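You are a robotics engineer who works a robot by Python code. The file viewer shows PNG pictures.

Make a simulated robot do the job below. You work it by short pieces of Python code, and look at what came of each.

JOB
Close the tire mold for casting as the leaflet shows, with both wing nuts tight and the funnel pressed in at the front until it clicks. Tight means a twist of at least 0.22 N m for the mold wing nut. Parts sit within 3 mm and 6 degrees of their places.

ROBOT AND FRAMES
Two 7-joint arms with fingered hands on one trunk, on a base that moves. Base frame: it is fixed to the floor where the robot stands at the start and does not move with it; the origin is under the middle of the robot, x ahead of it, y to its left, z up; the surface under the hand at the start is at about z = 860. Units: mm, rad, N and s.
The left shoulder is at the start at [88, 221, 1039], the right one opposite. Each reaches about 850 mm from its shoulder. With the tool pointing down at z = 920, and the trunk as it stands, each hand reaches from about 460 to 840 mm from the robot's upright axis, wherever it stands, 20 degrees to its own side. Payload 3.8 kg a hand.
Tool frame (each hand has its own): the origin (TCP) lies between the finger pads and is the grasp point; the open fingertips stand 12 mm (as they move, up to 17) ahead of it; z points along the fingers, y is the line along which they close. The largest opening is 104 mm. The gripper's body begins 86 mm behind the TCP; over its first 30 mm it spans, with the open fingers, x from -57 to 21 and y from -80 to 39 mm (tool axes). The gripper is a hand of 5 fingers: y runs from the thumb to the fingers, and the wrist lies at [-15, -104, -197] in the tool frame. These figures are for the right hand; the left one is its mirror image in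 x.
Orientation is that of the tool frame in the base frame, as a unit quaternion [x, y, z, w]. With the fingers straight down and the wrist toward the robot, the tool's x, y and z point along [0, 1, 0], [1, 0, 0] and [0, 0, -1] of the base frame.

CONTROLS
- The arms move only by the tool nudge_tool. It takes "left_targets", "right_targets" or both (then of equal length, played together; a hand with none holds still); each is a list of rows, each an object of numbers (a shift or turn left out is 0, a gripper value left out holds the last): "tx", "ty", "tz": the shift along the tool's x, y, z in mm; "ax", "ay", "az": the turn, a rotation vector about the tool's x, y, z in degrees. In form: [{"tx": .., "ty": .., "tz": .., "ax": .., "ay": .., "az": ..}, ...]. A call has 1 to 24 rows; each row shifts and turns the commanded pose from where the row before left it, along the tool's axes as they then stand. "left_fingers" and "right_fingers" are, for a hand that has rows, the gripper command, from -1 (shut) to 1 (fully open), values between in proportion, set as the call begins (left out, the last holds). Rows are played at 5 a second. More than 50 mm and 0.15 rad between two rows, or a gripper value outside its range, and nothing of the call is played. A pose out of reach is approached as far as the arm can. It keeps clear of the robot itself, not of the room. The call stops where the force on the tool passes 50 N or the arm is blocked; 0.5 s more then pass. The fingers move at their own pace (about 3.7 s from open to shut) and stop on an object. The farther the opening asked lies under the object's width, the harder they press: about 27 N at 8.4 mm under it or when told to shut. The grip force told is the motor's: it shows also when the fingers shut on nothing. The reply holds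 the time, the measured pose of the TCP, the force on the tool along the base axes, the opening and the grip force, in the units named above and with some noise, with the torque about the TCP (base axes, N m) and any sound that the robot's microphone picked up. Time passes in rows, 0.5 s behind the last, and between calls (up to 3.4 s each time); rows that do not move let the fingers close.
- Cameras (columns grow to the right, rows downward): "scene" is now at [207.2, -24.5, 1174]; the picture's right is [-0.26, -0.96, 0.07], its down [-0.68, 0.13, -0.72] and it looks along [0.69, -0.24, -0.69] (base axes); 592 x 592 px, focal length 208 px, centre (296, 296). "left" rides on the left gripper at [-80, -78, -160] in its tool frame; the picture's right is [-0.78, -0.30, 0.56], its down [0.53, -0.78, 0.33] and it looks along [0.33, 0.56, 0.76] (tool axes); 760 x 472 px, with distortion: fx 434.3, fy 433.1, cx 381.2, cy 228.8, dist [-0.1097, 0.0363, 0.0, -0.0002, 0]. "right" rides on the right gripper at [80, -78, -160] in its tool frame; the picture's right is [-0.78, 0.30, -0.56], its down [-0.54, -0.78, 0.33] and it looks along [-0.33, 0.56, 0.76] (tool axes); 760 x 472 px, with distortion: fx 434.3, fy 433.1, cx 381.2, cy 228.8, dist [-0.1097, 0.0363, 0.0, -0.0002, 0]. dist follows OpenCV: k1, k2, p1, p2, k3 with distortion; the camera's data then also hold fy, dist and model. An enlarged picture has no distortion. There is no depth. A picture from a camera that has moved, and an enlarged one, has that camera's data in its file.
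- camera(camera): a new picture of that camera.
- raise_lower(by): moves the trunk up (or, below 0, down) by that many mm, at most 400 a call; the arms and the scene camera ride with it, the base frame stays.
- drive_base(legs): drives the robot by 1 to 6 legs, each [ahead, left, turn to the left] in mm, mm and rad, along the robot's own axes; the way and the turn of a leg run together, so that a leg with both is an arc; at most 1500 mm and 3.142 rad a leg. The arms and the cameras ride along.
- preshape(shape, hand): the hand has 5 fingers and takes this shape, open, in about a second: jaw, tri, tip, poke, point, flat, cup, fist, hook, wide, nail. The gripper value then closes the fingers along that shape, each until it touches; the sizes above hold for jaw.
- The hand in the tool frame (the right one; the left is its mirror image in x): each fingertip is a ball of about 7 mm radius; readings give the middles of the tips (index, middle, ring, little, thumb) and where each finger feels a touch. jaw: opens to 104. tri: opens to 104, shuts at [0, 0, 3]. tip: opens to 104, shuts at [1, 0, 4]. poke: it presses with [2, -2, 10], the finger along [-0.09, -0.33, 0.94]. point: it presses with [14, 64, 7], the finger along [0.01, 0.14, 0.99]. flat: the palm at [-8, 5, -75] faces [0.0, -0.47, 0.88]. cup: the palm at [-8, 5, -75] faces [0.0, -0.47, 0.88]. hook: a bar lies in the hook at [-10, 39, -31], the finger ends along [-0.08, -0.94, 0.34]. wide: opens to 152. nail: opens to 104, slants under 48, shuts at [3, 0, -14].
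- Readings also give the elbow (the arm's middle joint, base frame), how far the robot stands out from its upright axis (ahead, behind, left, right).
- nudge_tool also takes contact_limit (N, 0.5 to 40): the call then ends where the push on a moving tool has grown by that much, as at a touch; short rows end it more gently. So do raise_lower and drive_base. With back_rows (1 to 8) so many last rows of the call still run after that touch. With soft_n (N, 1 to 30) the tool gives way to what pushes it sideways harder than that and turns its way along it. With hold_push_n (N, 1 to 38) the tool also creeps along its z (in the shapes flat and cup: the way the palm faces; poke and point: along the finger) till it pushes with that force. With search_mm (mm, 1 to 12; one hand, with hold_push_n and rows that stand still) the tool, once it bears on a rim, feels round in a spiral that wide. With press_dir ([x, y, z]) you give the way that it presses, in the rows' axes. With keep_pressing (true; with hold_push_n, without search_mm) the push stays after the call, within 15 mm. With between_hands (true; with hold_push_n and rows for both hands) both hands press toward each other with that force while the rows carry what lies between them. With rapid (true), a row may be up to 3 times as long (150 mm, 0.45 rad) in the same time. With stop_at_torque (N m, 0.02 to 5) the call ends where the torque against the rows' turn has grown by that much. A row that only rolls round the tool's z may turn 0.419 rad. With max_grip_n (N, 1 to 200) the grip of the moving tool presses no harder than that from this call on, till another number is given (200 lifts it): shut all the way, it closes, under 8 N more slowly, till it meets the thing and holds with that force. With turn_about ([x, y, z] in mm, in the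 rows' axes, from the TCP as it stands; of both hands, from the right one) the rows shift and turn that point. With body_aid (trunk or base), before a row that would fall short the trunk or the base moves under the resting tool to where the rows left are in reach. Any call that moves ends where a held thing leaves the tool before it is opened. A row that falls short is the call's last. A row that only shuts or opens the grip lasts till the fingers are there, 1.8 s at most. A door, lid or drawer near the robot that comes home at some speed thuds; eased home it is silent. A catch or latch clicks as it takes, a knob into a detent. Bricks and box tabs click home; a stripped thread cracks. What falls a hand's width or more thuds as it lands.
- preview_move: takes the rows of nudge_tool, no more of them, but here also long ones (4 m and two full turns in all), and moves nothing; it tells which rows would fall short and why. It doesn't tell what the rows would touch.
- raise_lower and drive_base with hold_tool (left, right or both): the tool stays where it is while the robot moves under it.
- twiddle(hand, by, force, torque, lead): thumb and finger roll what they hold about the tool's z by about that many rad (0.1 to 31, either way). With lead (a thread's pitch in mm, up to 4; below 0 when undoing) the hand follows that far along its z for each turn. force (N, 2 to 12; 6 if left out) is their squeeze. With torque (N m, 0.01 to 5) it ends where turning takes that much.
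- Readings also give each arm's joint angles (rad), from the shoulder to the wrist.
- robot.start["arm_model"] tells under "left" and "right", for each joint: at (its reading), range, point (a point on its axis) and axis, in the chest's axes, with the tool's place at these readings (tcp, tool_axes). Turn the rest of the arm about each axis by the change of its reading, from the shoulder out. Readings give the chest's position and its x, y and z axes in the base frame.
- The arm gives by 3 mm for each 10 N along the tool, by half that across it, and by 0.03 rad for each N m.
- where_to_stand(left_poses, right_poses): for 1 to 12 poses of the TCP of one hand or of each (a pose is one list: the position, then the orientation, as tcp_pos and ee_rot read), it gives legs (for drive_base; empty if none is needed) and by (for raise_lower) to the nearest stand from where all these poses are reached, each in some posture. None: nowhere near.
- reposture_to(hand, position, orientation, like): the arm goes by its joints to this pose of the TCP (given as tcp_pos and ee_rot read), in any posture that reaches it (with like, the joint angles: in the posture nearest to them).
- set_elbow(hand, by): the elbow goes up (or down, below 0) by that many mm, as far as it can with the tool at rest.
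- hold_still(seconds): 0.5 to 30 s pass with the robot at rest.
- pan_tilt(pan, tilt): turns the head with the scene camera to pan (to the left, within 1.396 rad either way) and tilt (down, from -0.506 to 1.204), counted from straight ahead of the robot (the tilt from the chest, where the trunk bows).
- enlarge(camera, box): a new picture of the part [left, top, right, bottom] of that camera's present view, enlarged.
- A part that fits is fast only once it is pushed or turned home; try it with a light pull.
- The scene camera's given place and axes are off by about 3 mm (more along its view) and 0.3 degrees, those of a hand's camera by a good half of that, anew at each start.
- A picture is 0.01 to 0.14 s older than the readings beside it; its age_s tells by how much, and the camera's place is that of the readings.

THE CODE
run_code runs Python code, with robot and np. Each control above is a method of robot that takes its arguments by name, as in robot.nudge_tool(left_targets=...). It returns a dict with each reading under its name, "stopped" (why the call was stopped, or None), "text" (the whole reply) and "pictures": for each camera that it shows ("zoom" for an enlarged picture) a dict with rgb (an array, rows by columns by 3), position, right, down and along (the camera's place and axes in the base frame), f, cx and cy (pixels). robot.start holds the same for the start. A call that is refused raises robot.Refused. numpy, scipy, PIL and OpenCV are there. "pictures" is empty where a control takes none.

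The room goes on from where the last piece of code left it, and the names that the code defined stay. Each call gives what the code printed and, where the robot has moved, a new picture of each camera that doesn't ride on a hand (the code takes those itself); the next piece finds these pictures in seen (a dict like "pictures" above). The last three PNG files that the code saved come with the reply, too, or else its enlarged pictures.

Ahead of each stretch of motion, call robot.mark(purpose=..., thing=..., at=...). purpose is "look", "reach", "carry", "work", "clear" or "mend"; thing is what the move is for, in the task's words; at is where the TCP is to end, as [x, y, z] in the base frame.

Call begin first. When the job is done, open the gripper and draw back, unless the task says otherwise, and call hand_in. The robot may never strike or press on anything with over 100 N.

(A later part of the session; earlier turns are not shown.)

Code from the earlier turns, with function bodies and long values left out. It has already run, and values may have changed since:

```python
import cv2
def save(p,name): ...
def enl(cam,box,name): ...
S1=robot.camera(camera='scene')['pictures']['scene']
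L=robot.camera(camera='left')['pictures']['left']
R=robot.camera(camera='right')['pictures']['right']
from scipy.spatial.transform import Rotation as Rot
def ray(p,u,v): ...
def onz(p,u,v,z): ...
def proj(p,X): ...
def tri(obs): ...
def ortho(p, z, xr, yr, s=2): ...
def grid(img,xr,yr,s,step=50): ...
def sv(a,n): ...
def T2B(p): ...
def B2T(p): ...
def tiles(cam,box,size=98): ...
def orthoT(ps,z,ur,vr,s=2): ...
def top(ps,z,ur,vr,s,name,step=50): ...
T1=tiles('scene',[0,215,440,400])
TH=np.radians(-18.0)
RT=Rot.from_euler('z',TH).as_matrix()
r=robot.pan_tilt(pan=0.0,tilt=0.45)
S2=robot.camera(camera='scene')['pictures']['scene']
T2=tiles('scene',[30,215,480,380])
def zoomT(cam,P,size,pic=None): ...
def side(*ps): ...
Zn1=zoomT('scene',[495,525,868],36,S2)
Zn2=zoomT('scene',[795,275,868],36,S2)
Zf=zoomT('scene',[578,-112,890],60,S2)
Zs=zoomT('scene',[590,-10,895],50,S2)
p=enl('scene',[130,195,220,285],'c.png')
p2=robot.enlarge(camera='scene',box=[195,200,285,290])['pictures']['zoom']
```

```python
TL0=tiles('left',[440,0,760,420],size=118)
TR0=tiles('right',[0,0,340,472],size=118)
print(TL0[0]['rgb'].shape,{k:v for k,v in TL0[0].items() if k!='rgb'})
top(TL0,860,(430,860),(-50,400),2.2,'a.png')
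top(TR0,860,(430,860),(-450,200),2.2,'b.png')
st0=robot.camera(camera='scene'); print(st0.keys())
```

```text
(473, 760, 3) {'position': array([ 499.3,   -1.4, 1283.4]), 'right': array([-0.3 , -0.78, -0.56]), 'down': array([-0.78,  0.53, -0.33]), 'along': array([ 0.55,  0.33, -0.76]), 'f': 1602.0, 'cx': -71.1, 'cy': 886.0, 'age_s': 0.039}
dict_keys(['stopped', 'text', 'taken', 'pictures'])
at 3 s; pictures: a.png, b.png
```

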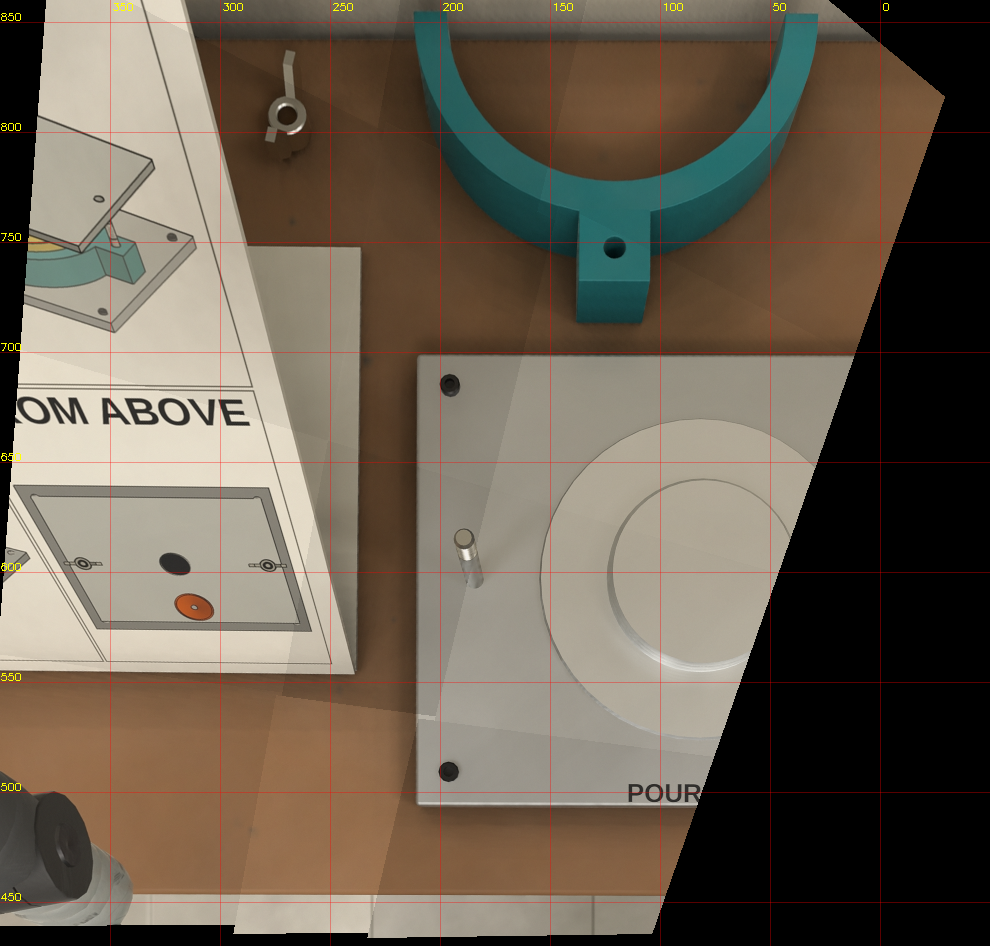

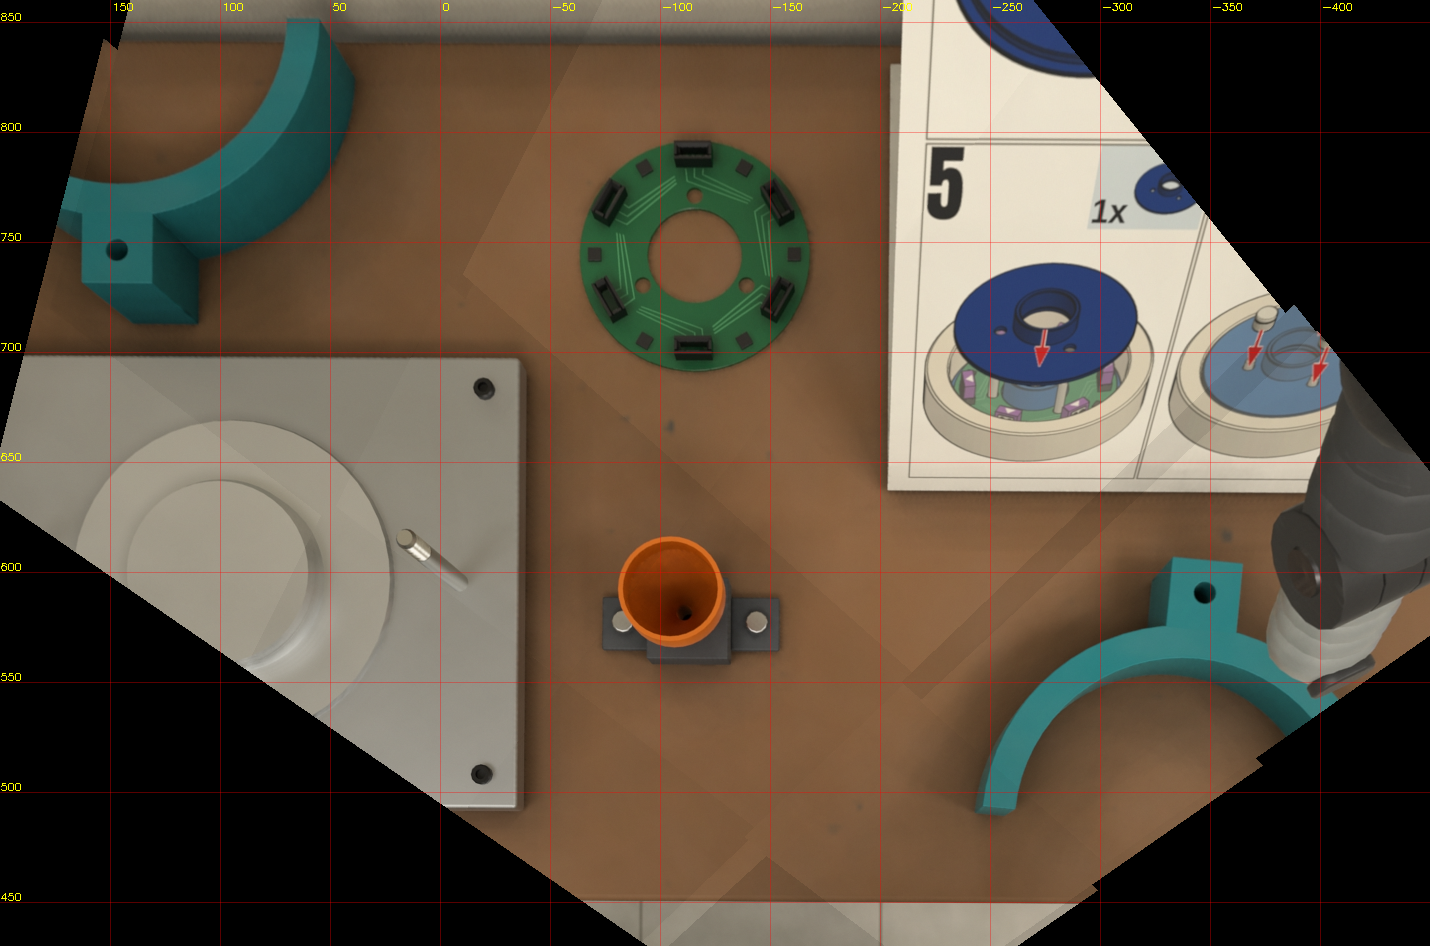

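```python
def oray(ps,z,ur,vr,s,th=None):
    o=np.array((ps[0] if isinstance(ps,list) else ps)['position'],float)
    Rm=RT if th is None else Rot.from_euler('z',np.radians(th)).as_matrix()
    def f(px,py):
        P=Rm@np.array([ur[1]-py/s,vr[1]-px/s,z]); d=P-o
        return B2T(o),B2T(d/np.linalg.norm(d))
    return f
def trr(*rs):
    A=np.zeros((3,3));b=np.zeros(3)
    for o,d in rs:
        M=np.eye(3)-np.outer(d,d);A+=M;b+=M@o
    X=np.linalg.solve(A,b)
    return X,[round(float(np.linalg.norm(np.cross(X-o,d))),2) for o,d in rs]
def atz(r,z): o,d=r; return o+d*(z-o[2])/d[2]
def rayT(p,u,v): o,d=ray(p,u,v); return B2T(o),B2T(d)
t1a=oray(T1,860,(400,860),(-500,300),1.8,-17.6); t1b=oray(T1,860,(400,860),(-1200,-400),1.8,-17.6)
t2=oray(T2,860,(400,860),(-150,650),1.8); tl=oray(TL0,860,(430,860),(-50,400),2.2); tr=oray(TR0,860,(430,860),(-450,200),2.2)
print('Lstud top',trr(t2(767,289),tl(464,538)))
print('Rstud top',trr(t2(1222,290),tr(405,537),t1a(560,292)))
print('Lstud base',trr(t2(820,456),tl(473,579)))
print('A hole',trr(t2(923,138),tl(614,247),tr(116,250),t1a(285,136)))
print('A lug bottom corner',trr(t2(962,268),tl(643,322),tr(198,324)))
print('funnel',trr(t1a(778,373),tr(671,591)))
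print('B hole',trr(t1a(1204,428),tr(1204,592)))
print('plate',trr(t2(773,272),tl(418,355)),trr(t2(773,642),tl(417,804)),trr(t2(1238,272),tr(520,358)),trr(t2(1239,642),tr(517,808)))
print('boss',trr(t2(1004,423),tl(705,571),tr(217,572)))
print('disc',trr(t2(1005,448),tl(700,578),tr(229,580)))
print('nut2 top',trr(t2(664,78),tl(287,114)))
print('spot',trr(t2(1349,347),tr(670,427),t1a(726,350)))
print('ring top',[atz(t1b(*q),900) for q in [(705,148),(800,148),(705,250),(773,148)]])
print('ring bot',[atz(t1b(*q),860) for q in [(570,332),(572,242)]])
print('lid',[atz(t1b(*q),868) for q in [(797,203),(1154,209),(976,320),(770,46),(770,360),(1183,50)]])
print('leaflet L top right',trr(rayT(S2,289,143),rayT(L,396,13)), 'top left',trr(rayT(S2,132,137),rayT(L,80,209)))
print('leaflet R top left',trr(rayT(S2,527,148),rayT(R,458,102),rayT(S1,224,158)))
```

```text
Lstud top (array([591.46, 186.17, 929.37]), [3.17, 3.17])
Rstud top (array([593.83,  -9.53, 926.01]), [0.86, 2.79, 2.02])
Lstud base (array([592.47, 186.86, 871.87]), [2.91, 2.91])
A hole (array([726.57, 127.71, 891.35]), [2.49, 4.46, 2.15, 3.89])
A lug bottom corner (array([713.16, 111.35, 859.37]), [4.39, 3.71, 0.83])
funnel (array([ 576.88, -111.53,  912.55]), [2.99, 2.99])
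B hole (array([ 583.51, -334.89,  890.03]), [3.01, 3.01])
plate (array([691.29, 211.62, 871.77]), [3.4, 3.4]) (array([492.91, 211.76, 871.77]), [3.09, 3.09]) (array([695.03, -36.73, 867.06]), [2.09, 2.09]) (array([492.9 , -36.47, 869.32]), [1.8, 1.8])
boss (array([592.2 ,  86.82, 885.15]), [3.34, 2.94, 0.64])
disc (array([591.86,  87.26, 875.57]), [3.19, 2.89, 0.61])
nut2 top (array([799.24, 270.71, 869.66]), [4.05, 4.05])
spot (array([ 669.  , -101.18,  857.42]), [1.41, 3.25, 2.01])
ring top [array([ 710.74, -691.36,  900.  ]), array([ 711.06, -737.66,  900.  ]), array([ 661.03, -691.71,  900.  ]), array([ 710.97, -724.5 ,  900.  ])]
ring bot [array([ 680.54, -711.93,  860.  ]), array([ 730.55, -712.69,  860.  ])]
lid [array([ 739.32, -817.31,  868.  ]), array([  737.42, -1010.79,   868.  ]), array([ 676.59, -914.75,  868.  ]), array([ 824.3 , -802.08,  868.  ]), array([ 654.14, -803.27,  868.  ]), array([  823.69, -1025.91,   868.  ])]
leaflet L top right (array([ 702.03,  239.33, 1126.11]), [3.3, 3.3]) top left (array([ 711.64,  671.46, 1122.73]), [3.26, 3.26])
leaflet R top left (array([ 793.2 , -201.89, 1122.88]), [0.36, 2.95, 2.68])
at 3 s; pictures: none, as the robot has not moved
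```

```python
print('wall/floor',[atz(rayT(S2,*q),0) for q in [(250,352),(380,391),(585,453),(125,315)]])
print('legs',[atz(rayT(S2,*q),0) for q in [(213,405),(240,358)]],[atz(rayT(S1,*q),0) for q in [(378,371),(350,341)]])
print('cabinet',[atz(rayT(S1,*q),0) for q in [(470,298),(530,335)]],[atz(rayT(S1,*q),900) for q in [(516,246),(592,272)]])
print('left shelf',[atz(rayT(S2,*q),0) for q in [(125,331)]],[atz(rayT(S2,*q),900) for q in [(47,198),(0,212)]])
AM=robot.start['arm_model']
def fk(hand,q,pts=False):
    m=AM[hand]; Rm=np.eye(3); t=np.zeros(3); P=[];A=[]
    for i in range(7):
        p=np.array(m['point'][i]);a=np.array(m['axis'][i]);a=a/np.linalg.norm(a)
        P.append(Rm@p+t);A.append(Rm@a)
        Ri=Rot.from_rotvec(a*(q[i]-m['at'][i])).as_matrix()
        t=t+Rm@(p-Ri@p); Rm=Rm@Ri
    tcp=Rm@np.array(m['tcp'])+t; Rt=Rm@np.array(m['tool_axes']).T
    return (tcp,Rt,np.array(P),np.array(A)) if pts else (tcp,Rt)
st=r
C=np.array(st['chest axes']).T; c0=np.array(st['chest position'])
for h in ['left','right']:
    p,Rt=fk(h,st[h+'_joint angles']); print(c0+C@p,Rot.from_matrix(C@Rt).as_quat())
def Rtool(yaw,pitch=0,roll=0):
    # table-frame yaw (deg) of tool y from +u towards +v; returns base-frame matrix
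    R0=np.array([[0,1,0],[1,0,0],[0,0,-1.]]).T
    return RT@Rot.from_euler('z',yaw,degrees=True).as_matrix()@R0@Rot.from_euler('xy',[pitch,roll],degrees=True).as_matrix()
def pose(P,yaw,pitch=0,roll=0): return [float(v) for v in T2B(P)]+[float(v) for v in Rot.from_matrix(Rtool(yaw,pitch,roll)).as_quat()]
print(robot.where_to_stand(right_poses=[pose([731,-712,878],0),pose([731,-712,1000],0)])['text'])
print(robot.where_to_stand(right_poses=[pose([593,87,890],0),pose([593,180,890],90),pose([593,0,890],90),pose([735,127,880],0),pose([580,-335,880],0),pose([799,271,866],90)])['text'])
```

```text
wall/floor [array([842.98, 588.68,   0.  ]), array([ 840.58, -223.07,    0.  ]), array([  835.52, -1125.94,     0.  ]), array([ 842.15, 1656.93,    0.  ])]
legs [array([487.29, 624.56,   0.  ]), array([783.67, 628.68,   0.  ])] [array([  497.07, -1246.6 ,     0.  ]), array([  801.96, -1250.22,     0.  ])]
cabinet [array([  703.66, -3636.04,     0.  ]), array([  -10.06, -3552.63,     0.  ])] [array([  564.  , -2655.71,   900.  ]), array([   95.27, -2796.53,   900.  ])]
left shelf [array([ 723.44, 1518.09,    0.  ])] [array([ 763.86, 1352.7 ,  900.  ]), array([ 601.44, 1327.76,  900.  ])]
[ 574.93   80.68 1122.95] [ 0.71  0.71  0.   -0.  ]
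[ 443.44 -396.35 1180.5 ] [ 0.71  0.71 -0.   -0.  ]
legs: [[150.0, -225.0, 0.0]]
by: 0.0
legs: [[150.0, 75.0, 0.0]]
by: -100.0
at 3 s; pictures: scene
```

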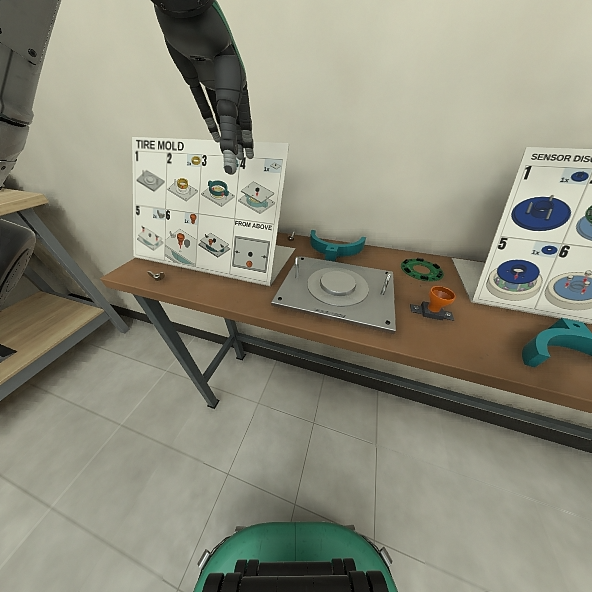

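```python
from scipy.optimize import least_squares, minimize
def ik(hand,pc,Rc,q0,wm=0.02):
    rg=np.array(AM[hand]['range']); mid=rg.mean(1); hw=(rg[:,1]-rg[:,0])/2
    def f(q):
        p,Rt=fk(hand,q)
        return np.r_[(p-pc)/100,Rot.from_matrix(Rt@Rc.T).as_rotvec()*2,wm*((q-mid)/hw)**3]
    s=least_squares(f,np.clip(q0,rg[:,0]+1e-3,rg[:,1]-1e-3),bounds=(rg[:,0],rg[:,1]))
    e=f(s.x)
    return s.x,np.linalg.norm(e[:3])*100,np.min(np.minimum(s.x-rg[:,0],rg[:,1]-s.x))
def test(hand,stand,dz,P,yaw,pitch=0,roll=0,q0=None):
    cp=np.array([stand[0]+47,stand[1]+4,1050+dz])
    pc=C.T@(np.array(P)-cp); Rc=C.T@RT.T@Rtool(yaw,pitch,roll)
    q,e,m=ik(hand,pc,Rc,np.array(st[hand+'_joint angles']) if q0 is None else q0)
    el=cp+C@fk(hand,q,True)[2][3]; wr=cp+C@fk(hand,q,True)[2][5]
    return q,round(e,1),round(m,2),el.round(),wr.round()
for dz in [100,200,300]:
    print('dz',dz)
    for nm,stand,P,yaw in [('ring',(110,-620),(731,-712,878),0),('boss',(110,60),(593,87,890),0),('Apick',(110,60),(730,127,880),90),('Lstud',(110,60),(593,186,900),0),('Bpick',(110,60),(583,-335,880),85),('Rstud',(110,60),(593,-10,900),0),('Rstud',(110,60),(593,-10,990),0),('nut2',(110,60),(799,271,868),85)]:
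        print(nm,*test('right',stand,dz,P,yaw))
```

```text
dz 100
ring [ 1.56  0.67 -1.4   1.72  0.78 -1.28  1.11] 0.0 0.73 [ 434. -994. 1074.] [ 627. -727. 1075.]
boss [ 1.84  0.44 -1.72  2.04  0.85 -1.49  1.69] 0.0 0.47 [ 472. -254. 1134.] [ 489.   72. 1087.]
Apick [ 1.56  0.14 -1.2   0.92  1.65 -1.23 -0.93] 0.0 0.54 [ 479. -171. 1066.] [ 745.   23. 1077.]
Lstud [ 1.9   0.09 -1.73  1.76  0.95 -1.5   1.74] 0.0 0.49 [ 488. -154. 1150.] [ 489.  171. 1097.]
Bpick [ 0.91  1.37 -0.67  1.53  2.05 -1.45 -1.45] 0.0 0.56 [ 260. -439. 1091.] [ 589. -440. 1077.]
Rstud [ 1.74  0.8  -1.6   2.24  0.8  -1.46  1.49] 0.0 0.27 [ 418. -346. 1114.] [ 489.  -25. 1097.]
Rstud [ 2.04  0.8  -1.6   2.24  1.1  -1.49  1.46] 0.0 0.27 [ 416. -346. 1181.] [ 489.  -25. 1187.]
nut2 [ 1.67 -0.4  -1.24  0.19  1.69 -0.94 -1.08] 35.1 0.0 [ 451.  -18. 1102.] [ 738.  137. 1061.]
dz 200
ring [ 1.23  0.59 -1.24  1.6   0.51 -1.19  1.05] 0.0 0.82 [ 411. -975. 1097.] [ 627. -727. 1075.]
boss [ 1.38  0.43 -1.58  1.93  0.45 -1.5   1.55] 0.0 0.5 [ 442. -253. 1114.] [ 489.   72. 1087.]
Apick [ 1.41  0.05 -1.18  0.73  1.59 -1.13 -1.11] 0.0 0.45 [ 465. -145. 1125.] [ 745.   23. 1077.]
Lstud [ 1.49  0.1  -1.65  1.66  0.55 -1.52  1.64] 0.0 0.48 [ 469. -156. 1133.] [ 489.  171. 1097.]
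Bpick [ 0.69  1.2  -0.56  1.41  1.91 -1.36 -1.57] 0.0 0.64 [ 266. -424. 1140.] [ 589. -440. 1077.]
Rstud [ 1.25  0.77 -1.43  2.14  0.43 -1.43  1.39] 0.0 0.38 [ 389. -338. 1114.] [ 489.  -25. 1097.]
Rstud [ 1.7   0.8  -1.6   2.24  0.76 -1.46  1.49] 0.0 0.28 [ 417. -346. 1205.] [ 489.  -25. 1187.]
nut2 [ 1.5  -0.39 -1.29  0.19  1.69 -0.77 -1.17] 48.1 0.02 [ 442.  -21. 1159.] [ 720.  132. 1068.]
dz 300
ring [ 0.97  0.44 -1.08  1.37  0.29 -1.02  0.96] 0.0 0.84 [ 382. -939. 1137.] [ 627. -727. 1075.]
boss [ 0.72  0.29 -1.11  1.72 -0.06 -1.37  1.15] 0.0 0.64 [ 329. -216. 1085.] [ 489.   72. 1087.]
Apick [ 1.34 -0.2  -1.03  0.2   1.55 -1.01 -1.49] 6.1 0.16 [ 449.  -74. 1216.] [ 733.   20. 1080.]
Lstud [ 0.99  0.05 -1.39  1.46  0.08 -1.42  1.38] 0.0 0.45 [ 391. -143. 1122.] [ 489.  171. 1097.]
Bpick [ 0.65  0.99 -0.56  1.16  1.78 -1.32 -1.74] 0.0 0.69 [ 282. -393. 1187.] [ 589. -440. 1077.]
Rstud [ 0.57  0.54 -0.91  1.93  0.02 -1.3   1.01] 0.0 0.58 [ 288. -286. 1092.] [ 489.  -25. 1097.]
Rstud [ 1.2   0.76 -1.39  2.12  0.4  -1.42  1.37] 0.0 0.39 [ 383. -337. 1203.] [ 489.  -25. 1187.]
nut2 [ 1.35 -0.37 -1.37  0.19  1.76 -0.59 -1.28] 73.3 0.03 [ 428.  -25. 1218.] [ 689.  123. 1083.]
at 3 s; pictures: none, as the robot has not moved
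```

```python
LOG=[]
def upd(r):
    global st
    st=r; LOG.append(r); return r
def show(r,h='right',more=False):
    Rm=RT.T@Rot.from_quat(r[h+'_ee_rot']).as_matrix()
    print('t',r['time_s'],'stop',r['stopped'],'| T',B2T(r[h+'_tcp_pos']),'yaw %.1f'%np.degrees(np.arctan2(Rm[1,1],Rm[0,1])),'z',np.round(Rm[:,2],3).tolist(),'F',B2T(r[h+'_ft_force']),'M',np.round(B2T(r[h+'_moment']),3).tolist(),'gap',r[h+'_finger_gap'],'grip',r[h+'_gripper_force'])
    known=set(robot.start.keys())
    for k in r:
        if k not in known: print('   ',k,':',r[k])
    if more: print('   q',r[h+'_joint angles'],'tips',r[h+'_fingertips'],'base',B2T(list(r['robot x, y, heading'][:2])+[0])[:2],np.degrees(r['robot x, y, heading'][2]),'chest',B2T(r['chest position']))
def mark(p,thing,P): robot.mark(purpose=p,thing=thing,at=[float(v) for v in T2B(P)])
def legs_to(u,v,first=0.3):
    x,y,h=st['robot x, y, heading']; G=T2B([u,v,0])[:2]; D=G-np.array([x,y]); th=TH-h
    R2=lambda a:np.array([[np.cos(a),-np.sin(a)],[np.sin(a),np.cos(a)]])
    V=np.eye(2) if abs(th)<1e-6 else np.array([[np.sin(th),-(1-np.cos(th))],[1-np.cos(th),np.sin(th)]])/th
    if abs(th)<0.1:
        a=np.linalg.solve(V,R2(-h)@D); return [[float(a[0]),float(a[1]),float(th)]]
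    a=np.linalg.solve(V,R2(-h)@D*first); b=R2(-TH)@D*(1-first)
    return [[float(a[0]),float(a[1]),float(th)],[float(b[0]),float(b[1]),0.0]]
mark('reach','yellow ring',[539,-1038,1351])
r=upd(robot.raise_lower(by=170)); show(r,more=True); print(r['chest axes'],r['stands out'],r['left_tcp_pos'])
if r['stopped'] is None:
    lg=legs_to(95,-650); print(lg)
    r=upd(robot.drive_base(legs=lg)); show(r,more=True); print(r['text'])
```

```text
t 5.8 stop None | T [ 547.14 -239.66 1348.1 ] yaw 18.2 z [-0.005, -0.002, -1.0] F [0.41 0.03 0.1 ] M [0.006, 0.013, 0.0] gap 103.7 grip 0.1
   q [1.717, 1.068, -0.606, 1.545, 1.274, -2.009, 0.283] tips [[5.2, 57.5, 3.0], [-10.8, 59.4, 3.3], [-27.9, 58.7, 0.3], [-42.9, 56.3, -19.6], [0.1, -59.2, 2.0]] base [ 2.7  -2.17] -0.17188733853924698 chest [  -8.92   -3.95 1229.1 ]
[[0.9978, 0.0, -0.0661], [0.0, 1.0, 0.0002], [0.0661, -0.0002, 0.9978]] [653.0, 316.0, 331.0, 541.0] [577.0, 79.3, 1290.8]
[[-2.7714155966928953, -197.08596532610227, -0.3111592653589793], [64.60779033474628, -453.4803478744396, 0.0]]
t 10.5 stop None | T [  543.34 -1043.47  1349.7 ] yaw 0.5 z [-0.003, -0.0, -1.0] F [-0.57 -0.19  0.8 ] M [-0.019, -0.006, 0.03] gap 103.7 grip 0.0
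   q [1.719, 1.068, -0.606, 1.545, 1.274, -2.009, 0.281] tips [[5.2, 57.5, 3.0], [-10.8, 59.4, 3.3], [-27.9, 58.7, 0.3], [-42.9, 56.3, -19.6], [0.1, -59.2, 2.0]] base [  97.34 -650.04] -17.53250853100319 chest [  85.09 -650.86 1229.7 ]
time_s: 10.5
left_tcp_pos: [463.0, -745.4, 1293.0]
left_ee_rot: [0.807, 0.59, -0.001, 0.0]
left_ft_force: [0.2, 0.6, 0.3]
left_moment: [-0.02, 0.0, -0.02]
left_finger_gap: 103.6
left_gripper_force: 0.1
left_shape: jaw
left_fingertips: [[-5.9, 58.1, 3.1], [11.9, 59.3, 4.4], [28.3, 59.9, 0.3], [42.7, 56.8, -18.4], [-0.3, -58.2, 2.1]]
left_joint angles: [1.621, 0.18, -0.644, 1.297, 0.654, -1.963, 0.597]
left_elbow: [269.7, -501.4, 1246.3]
right_tcp_pos: [194.3, -1160.3, 1349.7]
right_ee_rot: [0.806, 0.591, -0.001, -0.001]
right_ft_force: [-0.6, 0.0, 0.8]
right_moment: [-0.02, 0.0, 0.03]
right_finger_gap: 103.7
right_gripper_force: 0.0
right_shape: jaw
right_fingertips: [[5.2, 57.5, 3.0], [-10.8, 59.4, 3.3], [-27.9, 58.7, 0.3], [-42.9, 56.3, -19.6], [0.1, -59.2, 2.0]]
right_joint angles: [1.719, 1.068, -0.606, 1.545, 1.274, -2.009, 0.281]
right_elbow: [-78.1, -1150.0, 1267.5]
trunk travel left (down, up): [-301.0, 156.0]
robot x, y, heading: [-108.3, -648.3, -0.306]
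stands out: [652.0, 351.0, 333.0, 539.0]
chest position: [-120.2, -645.3, 1229.7]
chest axes: [[0.9512, -0.3016, -0.0653], [0.3022, 0.9532, -0.0013], [0.0626, -0.0185, 0.9979]]
head pan, tilt: [0.0, 0.452]
at 10 s; pictures: scene
```

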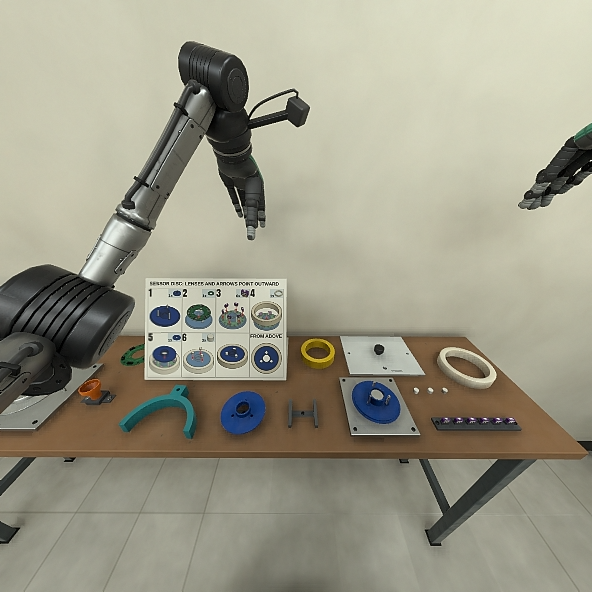

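```python
S3=seen['scene']; print(B2T(S3['position']))
T3=tiles('scene',[270,320,450,410])
top(T3,860,(620,880),(-1080,-600),3,'a.png')
R1=robot.camera(camera='right')['pictures']['right']; L1=robot.camera(camera='left')['pictures']['left']
sv(side(L1,R1),'b.png')
Zr=zoomT('scene',[731,-712,880],56,S3); Zk=zoomT('scene',[738,-914,880],56,S3)
sv(side(Zr,Zk),'c.png')
```

```text
[ 217.13 -649.17 1387.4 ]
at 10 s; pictures: a.png, b.png, c.png
```

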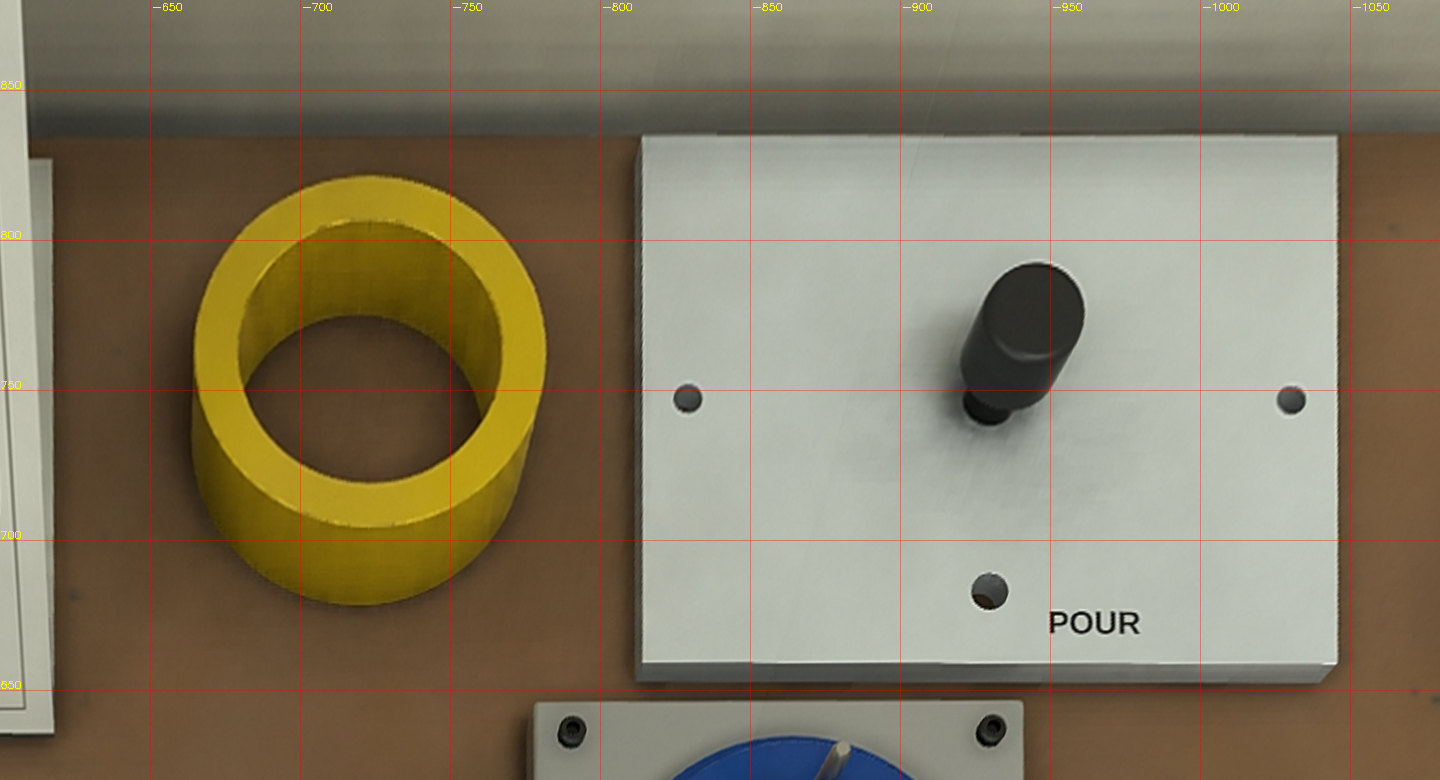

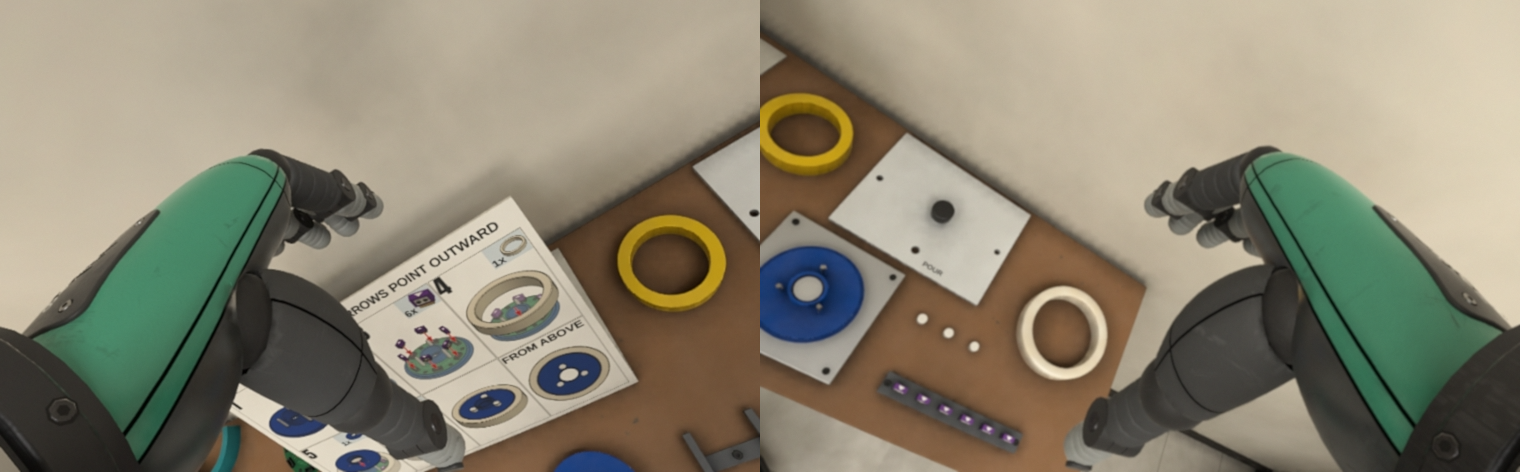

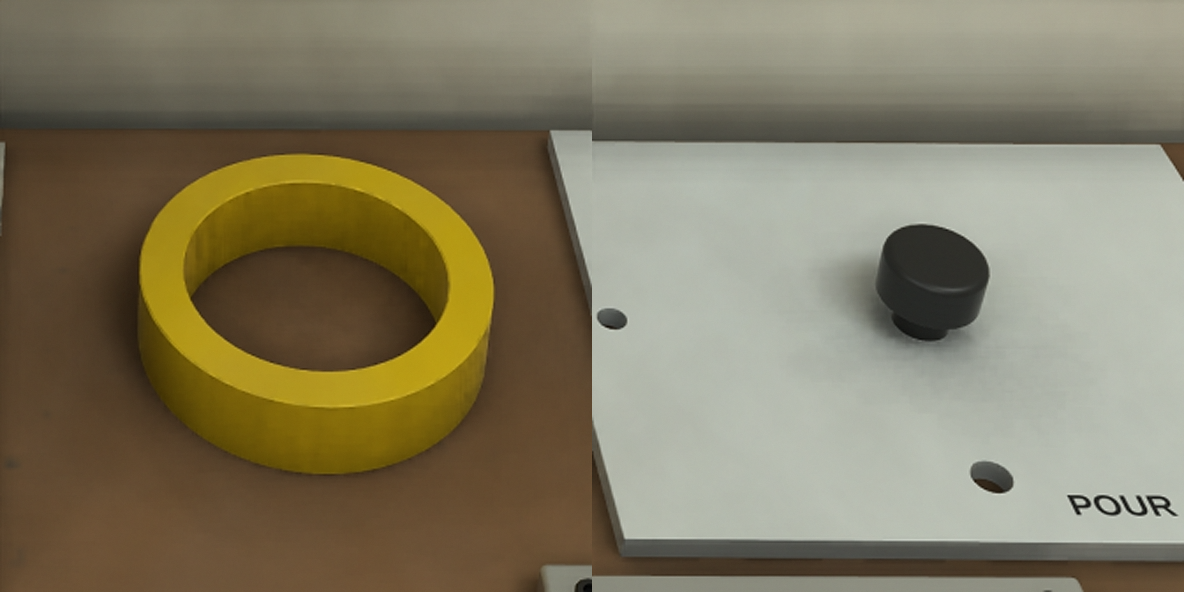

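```python
from scipy.ndimage import gaussian_filter1d
def sample(ps,PT):
    if isinstance(ps,dict): ps=[ps]
    sh=PT.shape[:-1]; P=T2B(PT.reshape(-1,3)); out=np.full(sh+(3,),np.nan,np.float32)
    for p in ps:
        uv=proj(p,P).reshape(sh+(2,)).astype(np.float32); h,w=p['rgb'].shape[:2]
        m=(uv[...,0]>2)&(uv[...,0]<w-2)&(uv[...,1]>2)&(uv[...,1]<h-2)
        m=m.all(1)
        if not m.any(): continue
        im=cv2.remap(p['rgb'].astype(np.float32),uv[...,0]-0.5,uv[...,1]-0.5,cv2.INTER_LINEAR)
        out[m]=im[m]
    return out
def fitc(ps,c,Rr,z,arc=(0,360),w=3,fixR=False,it=3,chan=None,ret=False):
    c=np.array(c[:2],float)
    arcs=arc if isinstance(arc,list) else [arc]
    a=np.radians(np.concatenate([np.arange(a0,a1,2.0) for a0,a1 in arcs]))
    for k in range(it):
        ww=w if k==0 else max(w/2**k,min(w,0.8))
        rr=Rr+np.linspace(-ww,ww,61)
        PT=np.stack([c[0]+np.cos(a)[:,None]*rr,c[1]+np.sin(a)[:,None]*rr,np.full((len(a),61),z)],-1)
        I=sample(ps,PT); ok=~np.isnan(I).any((1,2)); I=np.nan_to_num(I)
        G=gaussian_filter1d(I,max(1,0.2/(rr[1]-rr[0])),axis=1,order=1,mode='nearest')
        g=np.linalg.norm(G,axis=2) if chan is None else G@np.array(chan,float)
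        j=g.argmax(1); ok&=(j>1)&(j<59); E=PT[np.arange(len(a)),j,:2][ok]
        f=(lambda x:np.linalg.norm(E-x[:2],axis=1)-(Rr if fixR else x[2]))
        s=least_squares(f,np.r_[c,Rr],loss='cauchy',f_scale=0.5 if k==0 else 0.2); c=s.x[:2]
        if not fixR: Rr=s.x[2]
    res=f(s.x)
    return np.r_[c,z],round(float(Rr),2),round(float(np.mean(np.abs(res)<0.3)),2),int(ok.sum())
def cray(p,P):
    p=p[0] if isinstance(p,list) else p
    o=B2T(p['position']); d=np.array(P)-o; return o,d/np.linalg.norm(d)
ZrL=zoomT('left',[733,-718,880],130,L1); ZrR=zoomT('right',[733,-718,880],120,R1)
rs=[]
for p in [Zr,ZrL,ZrR]:
    a=fitc(p,[733,-720],55,889,arc=(-70,70),w=6); b=fitc(p,a[0],41.5,889,w=5); c=fitc(p,b[0],55,889,w=2); print(a,b,c); rs.append(cray(p,b[0]))
print(trr(*rs),trr(*rs[1:]))
sv(side(orthoT(ZrL,889,(660,810),(-795,-645),4),orthoT(ZrR,889,(660,810),(-795,-645),4)),'a.png')
print('boss',fitc(TL0,[592,84],40,885,w=3),fitc(T2,[592,90],40,885,w=3),fitc(TR0,[592,86],40,885,w=3))
print('disc',fitc(TL0,[592,84],70,875,w=3),fitc(T2,[592,90],70,875,w=3),fitc(TR0,[592,86],70,875,w=3))
```

```text
(array([ 732.73, -719.16,  889.  ]), 55.38, 1.0, 70) (array([ 732.76, -719.12,  889.  ]), 41.46, 0.98, 180) (array([ 732.78, -719.16,  889.  ]), 55.36, 0.98, 180)
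(array([ 734.15, -725.38,  889.  ]), 55.45, 1.0, 70) (array([ 734.09, -725.32,  889.  ]), 41.52, 0.98, 180) (array([ 734.06, -725.32,  889.  ]), 55.54, 0.98, 180)
(array([ 736.24, -725.17,  889.  ]), 55.68, 0.94, 70) (array([ 736.3 , -725.12,  889.  ]), 41.54, 1.0, 180) (array([ 736.31, -725.15,  889.  ]), 55.6, 0.98, 180)
(array([ 736.44, -723.1 ,  885.51]), [3.48, 3.08, 1.51]) (array([ 734.67, -725.47,  890.45]), [0.97, 0.97])
boss (array([592.97,  84.39, 885.  ]), 39.06, 0.94, 139) (array([591.76,  90.4 , 885.  ]), 39.0, 0.94, 180) (array([592.32,  86.16, 885.  ]), 39.02, 0.96, 134)
disc (array([592.99,  84.45, 875.  ]), 69.71, 0.99, 116) (array([591.33,  90.41, 875.  ]), 69.83, 0.88, 180) (array([592.29,  86.15, 875.  ]), 69.77, 1.0, 114)
at 10 s; pictures: a.png
```

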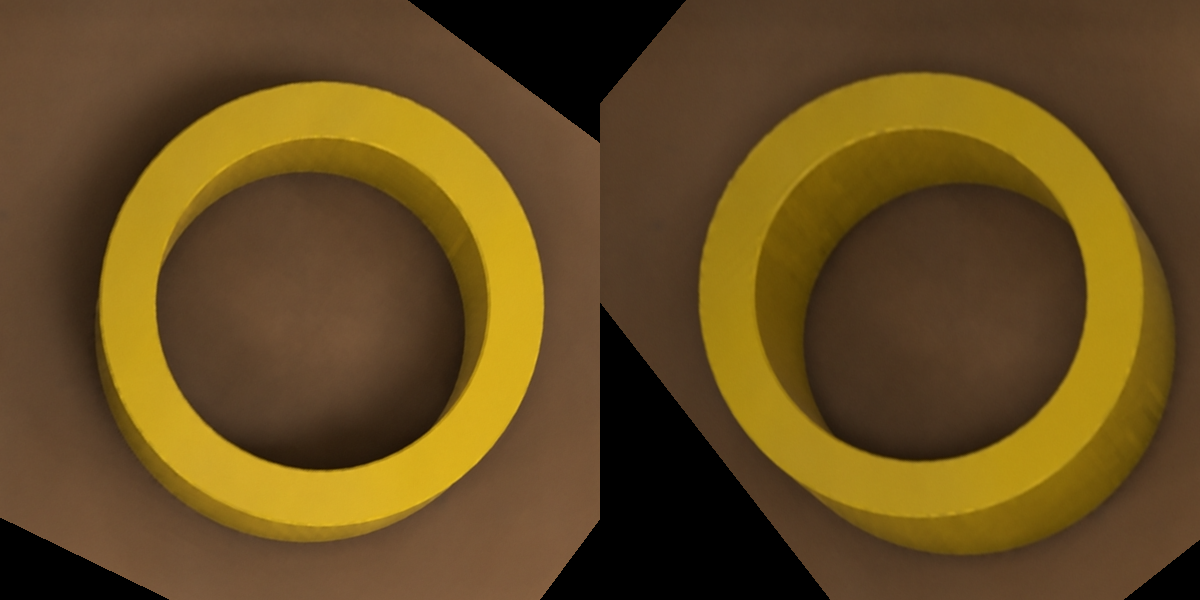

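```python
from scipy.spatial.transform import Slerp
def cur(h='right'):
    return np.array(st[h+'_tcp_pos'],float),Rot.from_quat(st[h+'_ee_rot']).as_matrix()
def curT(h='right'): return B2T(st[h+'_tcp_pos'])
def rows_from(p0,R0,poses):
    rows=[]
    for p,Rm in poses:
        t=R0.T@(p-p0); a=np.degrees(Rot.from_matrix(R0.T@Rm).as_rotvec())
        rows.append(dict(tx=float(t[0]),ty=float(t[1]),tz=float(t[2]),ax=float(a[0]),ay=float(a[1]),az=float(a[2]))); p0,R0=p,Rm
    return rows
def plan(wps,h='right',v=38,wv=0.125,blend=30,start=None,nmin=2):
    p0,R0=cur(h) if start is None else start
    P=[p0]+[T2B(w[0]) for w in wps]; Rs=[R0]
    for w in wps: Rs.append(Rs[-1] if w[1] is None else w[1])
    d=[max(np.linalg.norm(P[i+1]-P[i]),Rot.from_matrix(Rs[i].T@Rs[i+1]).magnitude()*v/wv,1e-3) for i in range(len(wps))]
    s=np.r_[0,np.cumsum(d)]; N=600; ss=np.linspace(0,s[-1],N)
    rv=np.array([Rot.from_matrix(R0.T@x).as_rotvec() for x in Rs])
    X=np.stack([np.interp(ss,s,c) for c in np.c_[np.array(P),rv].T],1)
    if len(wps)>1 and blend>0:
        k=int(min(blend/(s[-1]/N),N/3)); 
        if k>1:
            Xp=np.r_[2*X[0]-X[k:0:-1],X,2*X[-1]-X[-2:-k-2:-1]]; ker=np.hanning(2*k+1);ker/=ker.sum()
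            X=np.stack([np.convolve(c,ker,'valid') for c in Xp.T],1)
    dd=np.maximum(np.linalg.norm(np.diff(X[:,:3],axis=0),axis=1),np.linalg.norm(np.diff(X[:,3:],axis=0),axis=1)*v/wv)+1e-9
    S=np.r_[0,np.cumsum(dd)]
    n=nmin
    while True:
        wts=np.minimum(1,np.minimum(np.arange(1,n+1),np.arange(n,0,-1))/2.5)
        if wts.sum()*v>=S[-1]: break
        n+=1
    sk=np.cumsum(wts)/wts.sum()*S[-1]
    Y=np.stack([np.interp(sk,S,c) for c in X.T],1)
    poses=[(y[:3],R0@Rot.from_rotvec(y[3:]).as_matrix()) for y in Y]
    return rows_from(p0,R0,poses),poses
def nudge(rows,h='right',g=None,**kw):
    a={h+'_targets':rows}
    if g is not None: a[h+'_fingers']=float(g)
    r=upd(robot.nudge_tool(**a,**kw)); show(r,h); return r
def go(wps,h='right',g=None,v=38,wv=0.125,blend=30,still=0,**kw):
    rows,_=plan(wps,h,v,wv,blend); rows=rows+[{'tz':0.0}]*still
    for i in range(0,len(rows),24):
        r=nudge(rows[i:i+24],h,g if i==0 else None,**kw)
        if r['stopped']: break
    return r
def prev(wps,h='right',**kw):
    rows,_=plan(wps,h,**kw); print(len(rows),'rows:',robot.preview_move(**{h+'_targets':rows[:24]})['text'])
def gv(mm,full=104): return float(np.clip(2*mm/full-1,-1,1))
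def cam(c): return robot.camera(camera=c)['pictures'][c]
W=[([700,-760,1030],Rtool(0)),([734,-722,935],None)]
prev(W)
mark('reach','yellow ring',[734,-722,880])
r=upd(robot.preshape(shape='wide',hand='right')); show(r,more=True)
r=go(W,g=gv(136,152)); show(r,more=True)
R2=cam('right'); save(R2,'a.png')
```

```text
17 rows: every row is in reach
right fingertips at the last pose, as now bent (base frame): [[530.0, -927.0, 933.0], [526.0, -944.0, 932.0], [521.0, -960.0, 936.0], [514.0, -974.0, 955.0], [417.0, -897.0, 934.0]]
t 11.4 stop None | T [  542.69 -1046.31  1348.6 ] yaw 0.5 z [-0.004, 0.001, -1.0] F [-0.76  0.07 -0.3 ] M [-0.0, -0.032, -0.01] gap 149.3 grip 0.0
   q [1.721, 1.068, -0.606, 1.545, 1.274, -2.009, 0.281] tips [[6.1, 82.0, -12.5], [-10.8, 80.6, -10.8], [-28.8, 78.7, -12.4], [-45.8, 73.6, -33.5], [0.0, -83.3, -14.0]] base [  97.4  -649.91] -17.53250853100319 chest [  85.71 -652.76 1229.3 ]
t 15.3 stop None | T [ 734.3  -721.19  938.1 ] yaw 0.0 z [0.002, -0.001, -1.0] F [-0.06  0.19  0.4 ] M [-0.003, -0.022, 0.03] gap 135.7 grip 0.1
    right joints allow a turn about the tool's z of : [1.222, -1.396]
t 15.3 stop None | T [ 734.3  -721.19  938.1 ] yaw 0.0 z [0.002, -0.001, -1.0] F [-0.06  0.19  0.4 ] M [-0.003, -0.022, 0.03] gap 135.7 grip 0.1
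    right joints allow a turn about the tool's z of : [1.222, -1.396]
   q [1.229, 0.403, -1.22, 1.302, 0.668, -1.21, 0.902] tips [[5.7, 74.5, -8.3], [-10.4, 74.8, -6.0], [-28.3, 76.2, -9.3], [-44.4, 72.2, -29.8], [-1.2, -74.9, -7.5]] base [  97.31 -649.94] -17.53250853100319 chest [  85.03 -651.3  1228.4 ]
at 15 s; pictures: scene, a.png
```

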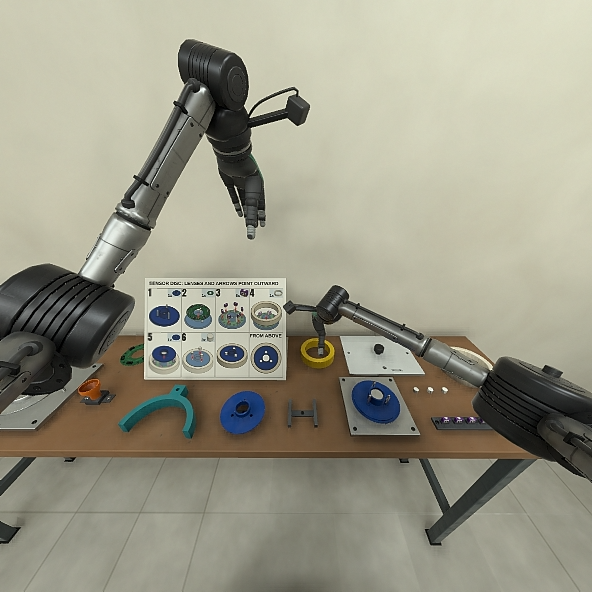

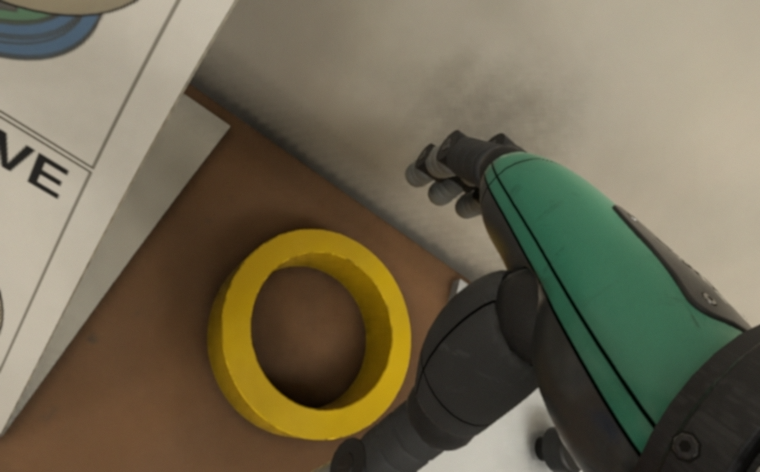

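```python
def cmd(h='right'):
    r=robot.preview_move(**{h+'_targets':[{'tz':0.0}]})
    k=[k for k in r if 'fingertips at the last' in k][0]
    Rm=cur(h)[1]
    return (np.array(r[k])-np.array(st[h+'_fingertips'])@Rm.T).mean(0)
print(B2T(cmd()))
Z=zoomT('right',[735,-725,880],240,R2)
a=fitc(Z,[735,-725],41.5,890,w=5); print(a, fitc(Z,a[0],55.5,890,w=2), fitc(Z,a[0],41.5,860,arc=(-100,20),w=3))
print(trr(cray(Z,a[0]),rs[1],rs[2]))
ringc=a[0]
if np.linalg.norm(ringc[:2]-[735,-725])<3:
    r=go([([ringc[0],ringc[1]+3,875],Rtool(0))],v=20)
    mark('work','yellow ring',curT())
    r=nudge([{'tz':0.0}]*4,g=gv(96,152)); show(r,more=True)
    R3=cam('right'); save(R3,'a.png')
```

```text
[ 734.13 -721.36  937.33]
(array([ 734.48, -725.45,  890.  ]), 41.42, 0.99, 180) (array([ 734.49, -725.5 ,  890.  ]), 55.43, 0.98, 180) (array([ 735.22, -726.31,  860.  ]), 41.8, 1.0, 60)
(array([ 734.63, -725.43,  890.23]), [0.23, 0.86, 1.08])
t 16.7 stop None | T [ 734.28 -723.4   873.6 ] yaw 0.0 z [0.003, 0.0, -1.0] F [-0.17 -1.11 -1.1 ] M [-0.013, -0.025, 0.01] gap 135.7 grip 0.1
    right joints allow a turn about the tool's z of : [1.047, -1.222]
t 18.6 stop None | T [ 734.25 -723.62  873.8 ] yaw 0.0 z [0.003, 0.0, -1.0] F [ 0.38 -0.51  0.8 ] M [-0.051, -0.038, 0.0] gap 96.4 grip 0.1
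    left_mean force : [0.25, 0.13, 0.17]
    right_mean force : [0.21, -0.15, 0.13]
    right joints allow a turn about the tool's z of : [1.047, -1.222]
t 18.6 stop None | T [ 734.25 -723.62  873.8 ] yaw 0.0 z [0.003, 0.0, -1.0] F [ 0.38 -0.51  0.8 ] M [-0.051, -0.038, 0.0] gap 96.4 grip 0.1
    left_mean force : [0.25, 0.13, 0.17]
    right_mean force : [0.21, -0.15, 0.13]
    right joints allow a turn about the tool's z of : [1.047, -1.222]
   q [1.14, 0.37, -1.246, 1.213, 0.592, -1.089, 0.923] tips [[5.6, 53.4, 5.4], [-10.5, 55.7, 4.9], [-27.0, 55.8, -0.5], [-42.8, 54.5, -18.0], [-0.4, -56.5, 2.7]] base [  97.4  -649.91] -17.53250853100319 chest [  85.03 -651.3  1228.4 ]
at 19 s; pictures: scene, a.png
```

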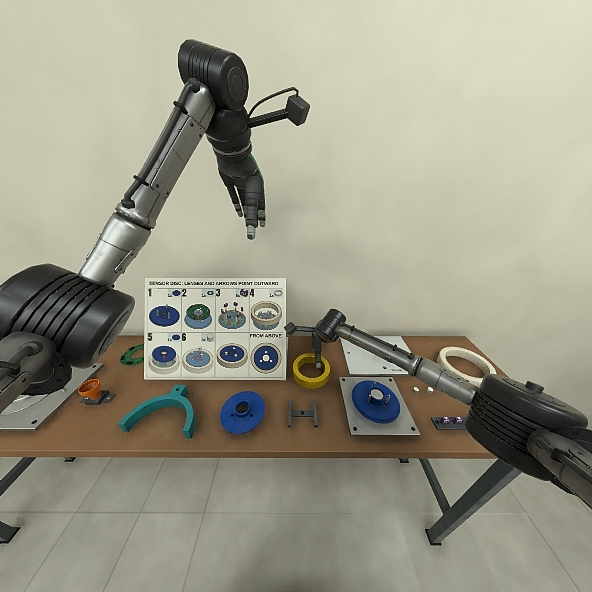

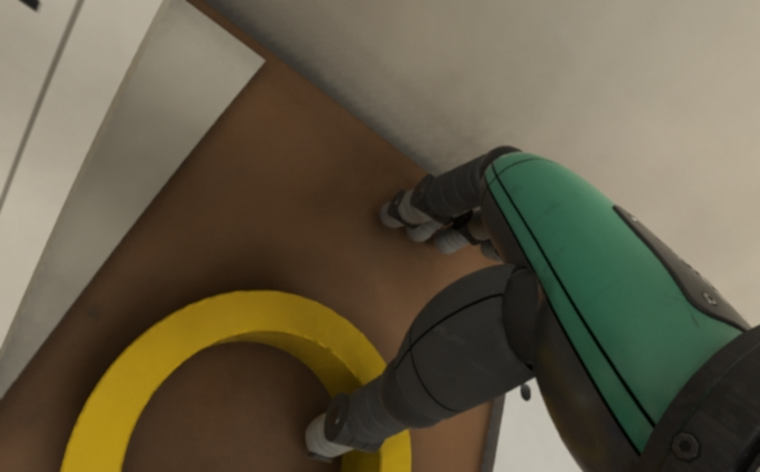

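```python
print(r['text'])
S4=seen['scene']
Za=zoomT('scene',[690,-715,900],90,S4); L2=cam('left'); Zb=zoomT('left',[690,-715,900],200,L2)
save(Za,'a.png'); save(Zb,'b.png')
top(Za,890,(600,800),(-800,-600),3,'c.png')
```

```text
time_s: 18.6
left_tcp_pos: [462.6, -747.1, 1292.4]
left_ee_rot: [0.807, 0.59, 0.0, 0.0]
left_ft_force: [0.0, 0.2, 0.2]
left_mean force: [0.25, 0.13, 0.17]
left_moment: [0.0, -0.01, -0.07]
left_finger_gap: 103.6
left_gripper_force: 0.0
left_shape: jaw
left_fingertips: [[-5.9, 58.1, 3.1], [11.9, 59.3, 4.4], [28.3, 59.9, 0.3], [42.7, 56.8, -18.4], [-0.3, -58.2, 2.1]]
left_joint angles: [1.625, 0.178, -0.642, 1.295, 0.654, -1.965, 0.597]
left_elbow: [275.4, -502.3, 1246.2]
right_tcp_pos: [474.7, -915.1, 873.8]
right_ee_rot: [0.809, 0.588, 0.001, 0.001]
right_ft_force: [0.2, -0.6, 0.8]
right_mean force: [0.21, -0.15, 0.13]
right_moment: [-0.06, -0.02, 0.0]
right_finger_gap: 96.4
right_gripper_force: 0.1
right_shape: wide
right_fingertips: [[5.6, 53.4, 5.4], [-10.5, 55.7, 4.9], [-27.0, 55.8, -0.5], [-42.8, 54.5, -18.0], [-0.4, -56.5, 2.7]]
right_joint angles: [1.14, 0.37, -1.246, 1.213, 0.592, -1.089, 0.923]
right_elbow: [67.9, -1022.5, 1101.4]
right joints allow a turn about the tool's z of: [1.047, -1.222]
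trunk travel left (down, up): [-301.0, 156.0]
robot x, y, heading: [-108.2, -648.2, -0.306]
stands out: [713.0, 351.0, 331.0, 378.0]
chest position: [-120.4, -645.7, 1228.4]
chest axes: [[0.9511, -0.3016, -0.0662], [0.3023, 0.9532, 0.0], [0.0631, -0.02, 0.9978]]
head pan, tilt: [0.0, 0.452]
at 19 s; pictures: a.png, b.png, c.png
```

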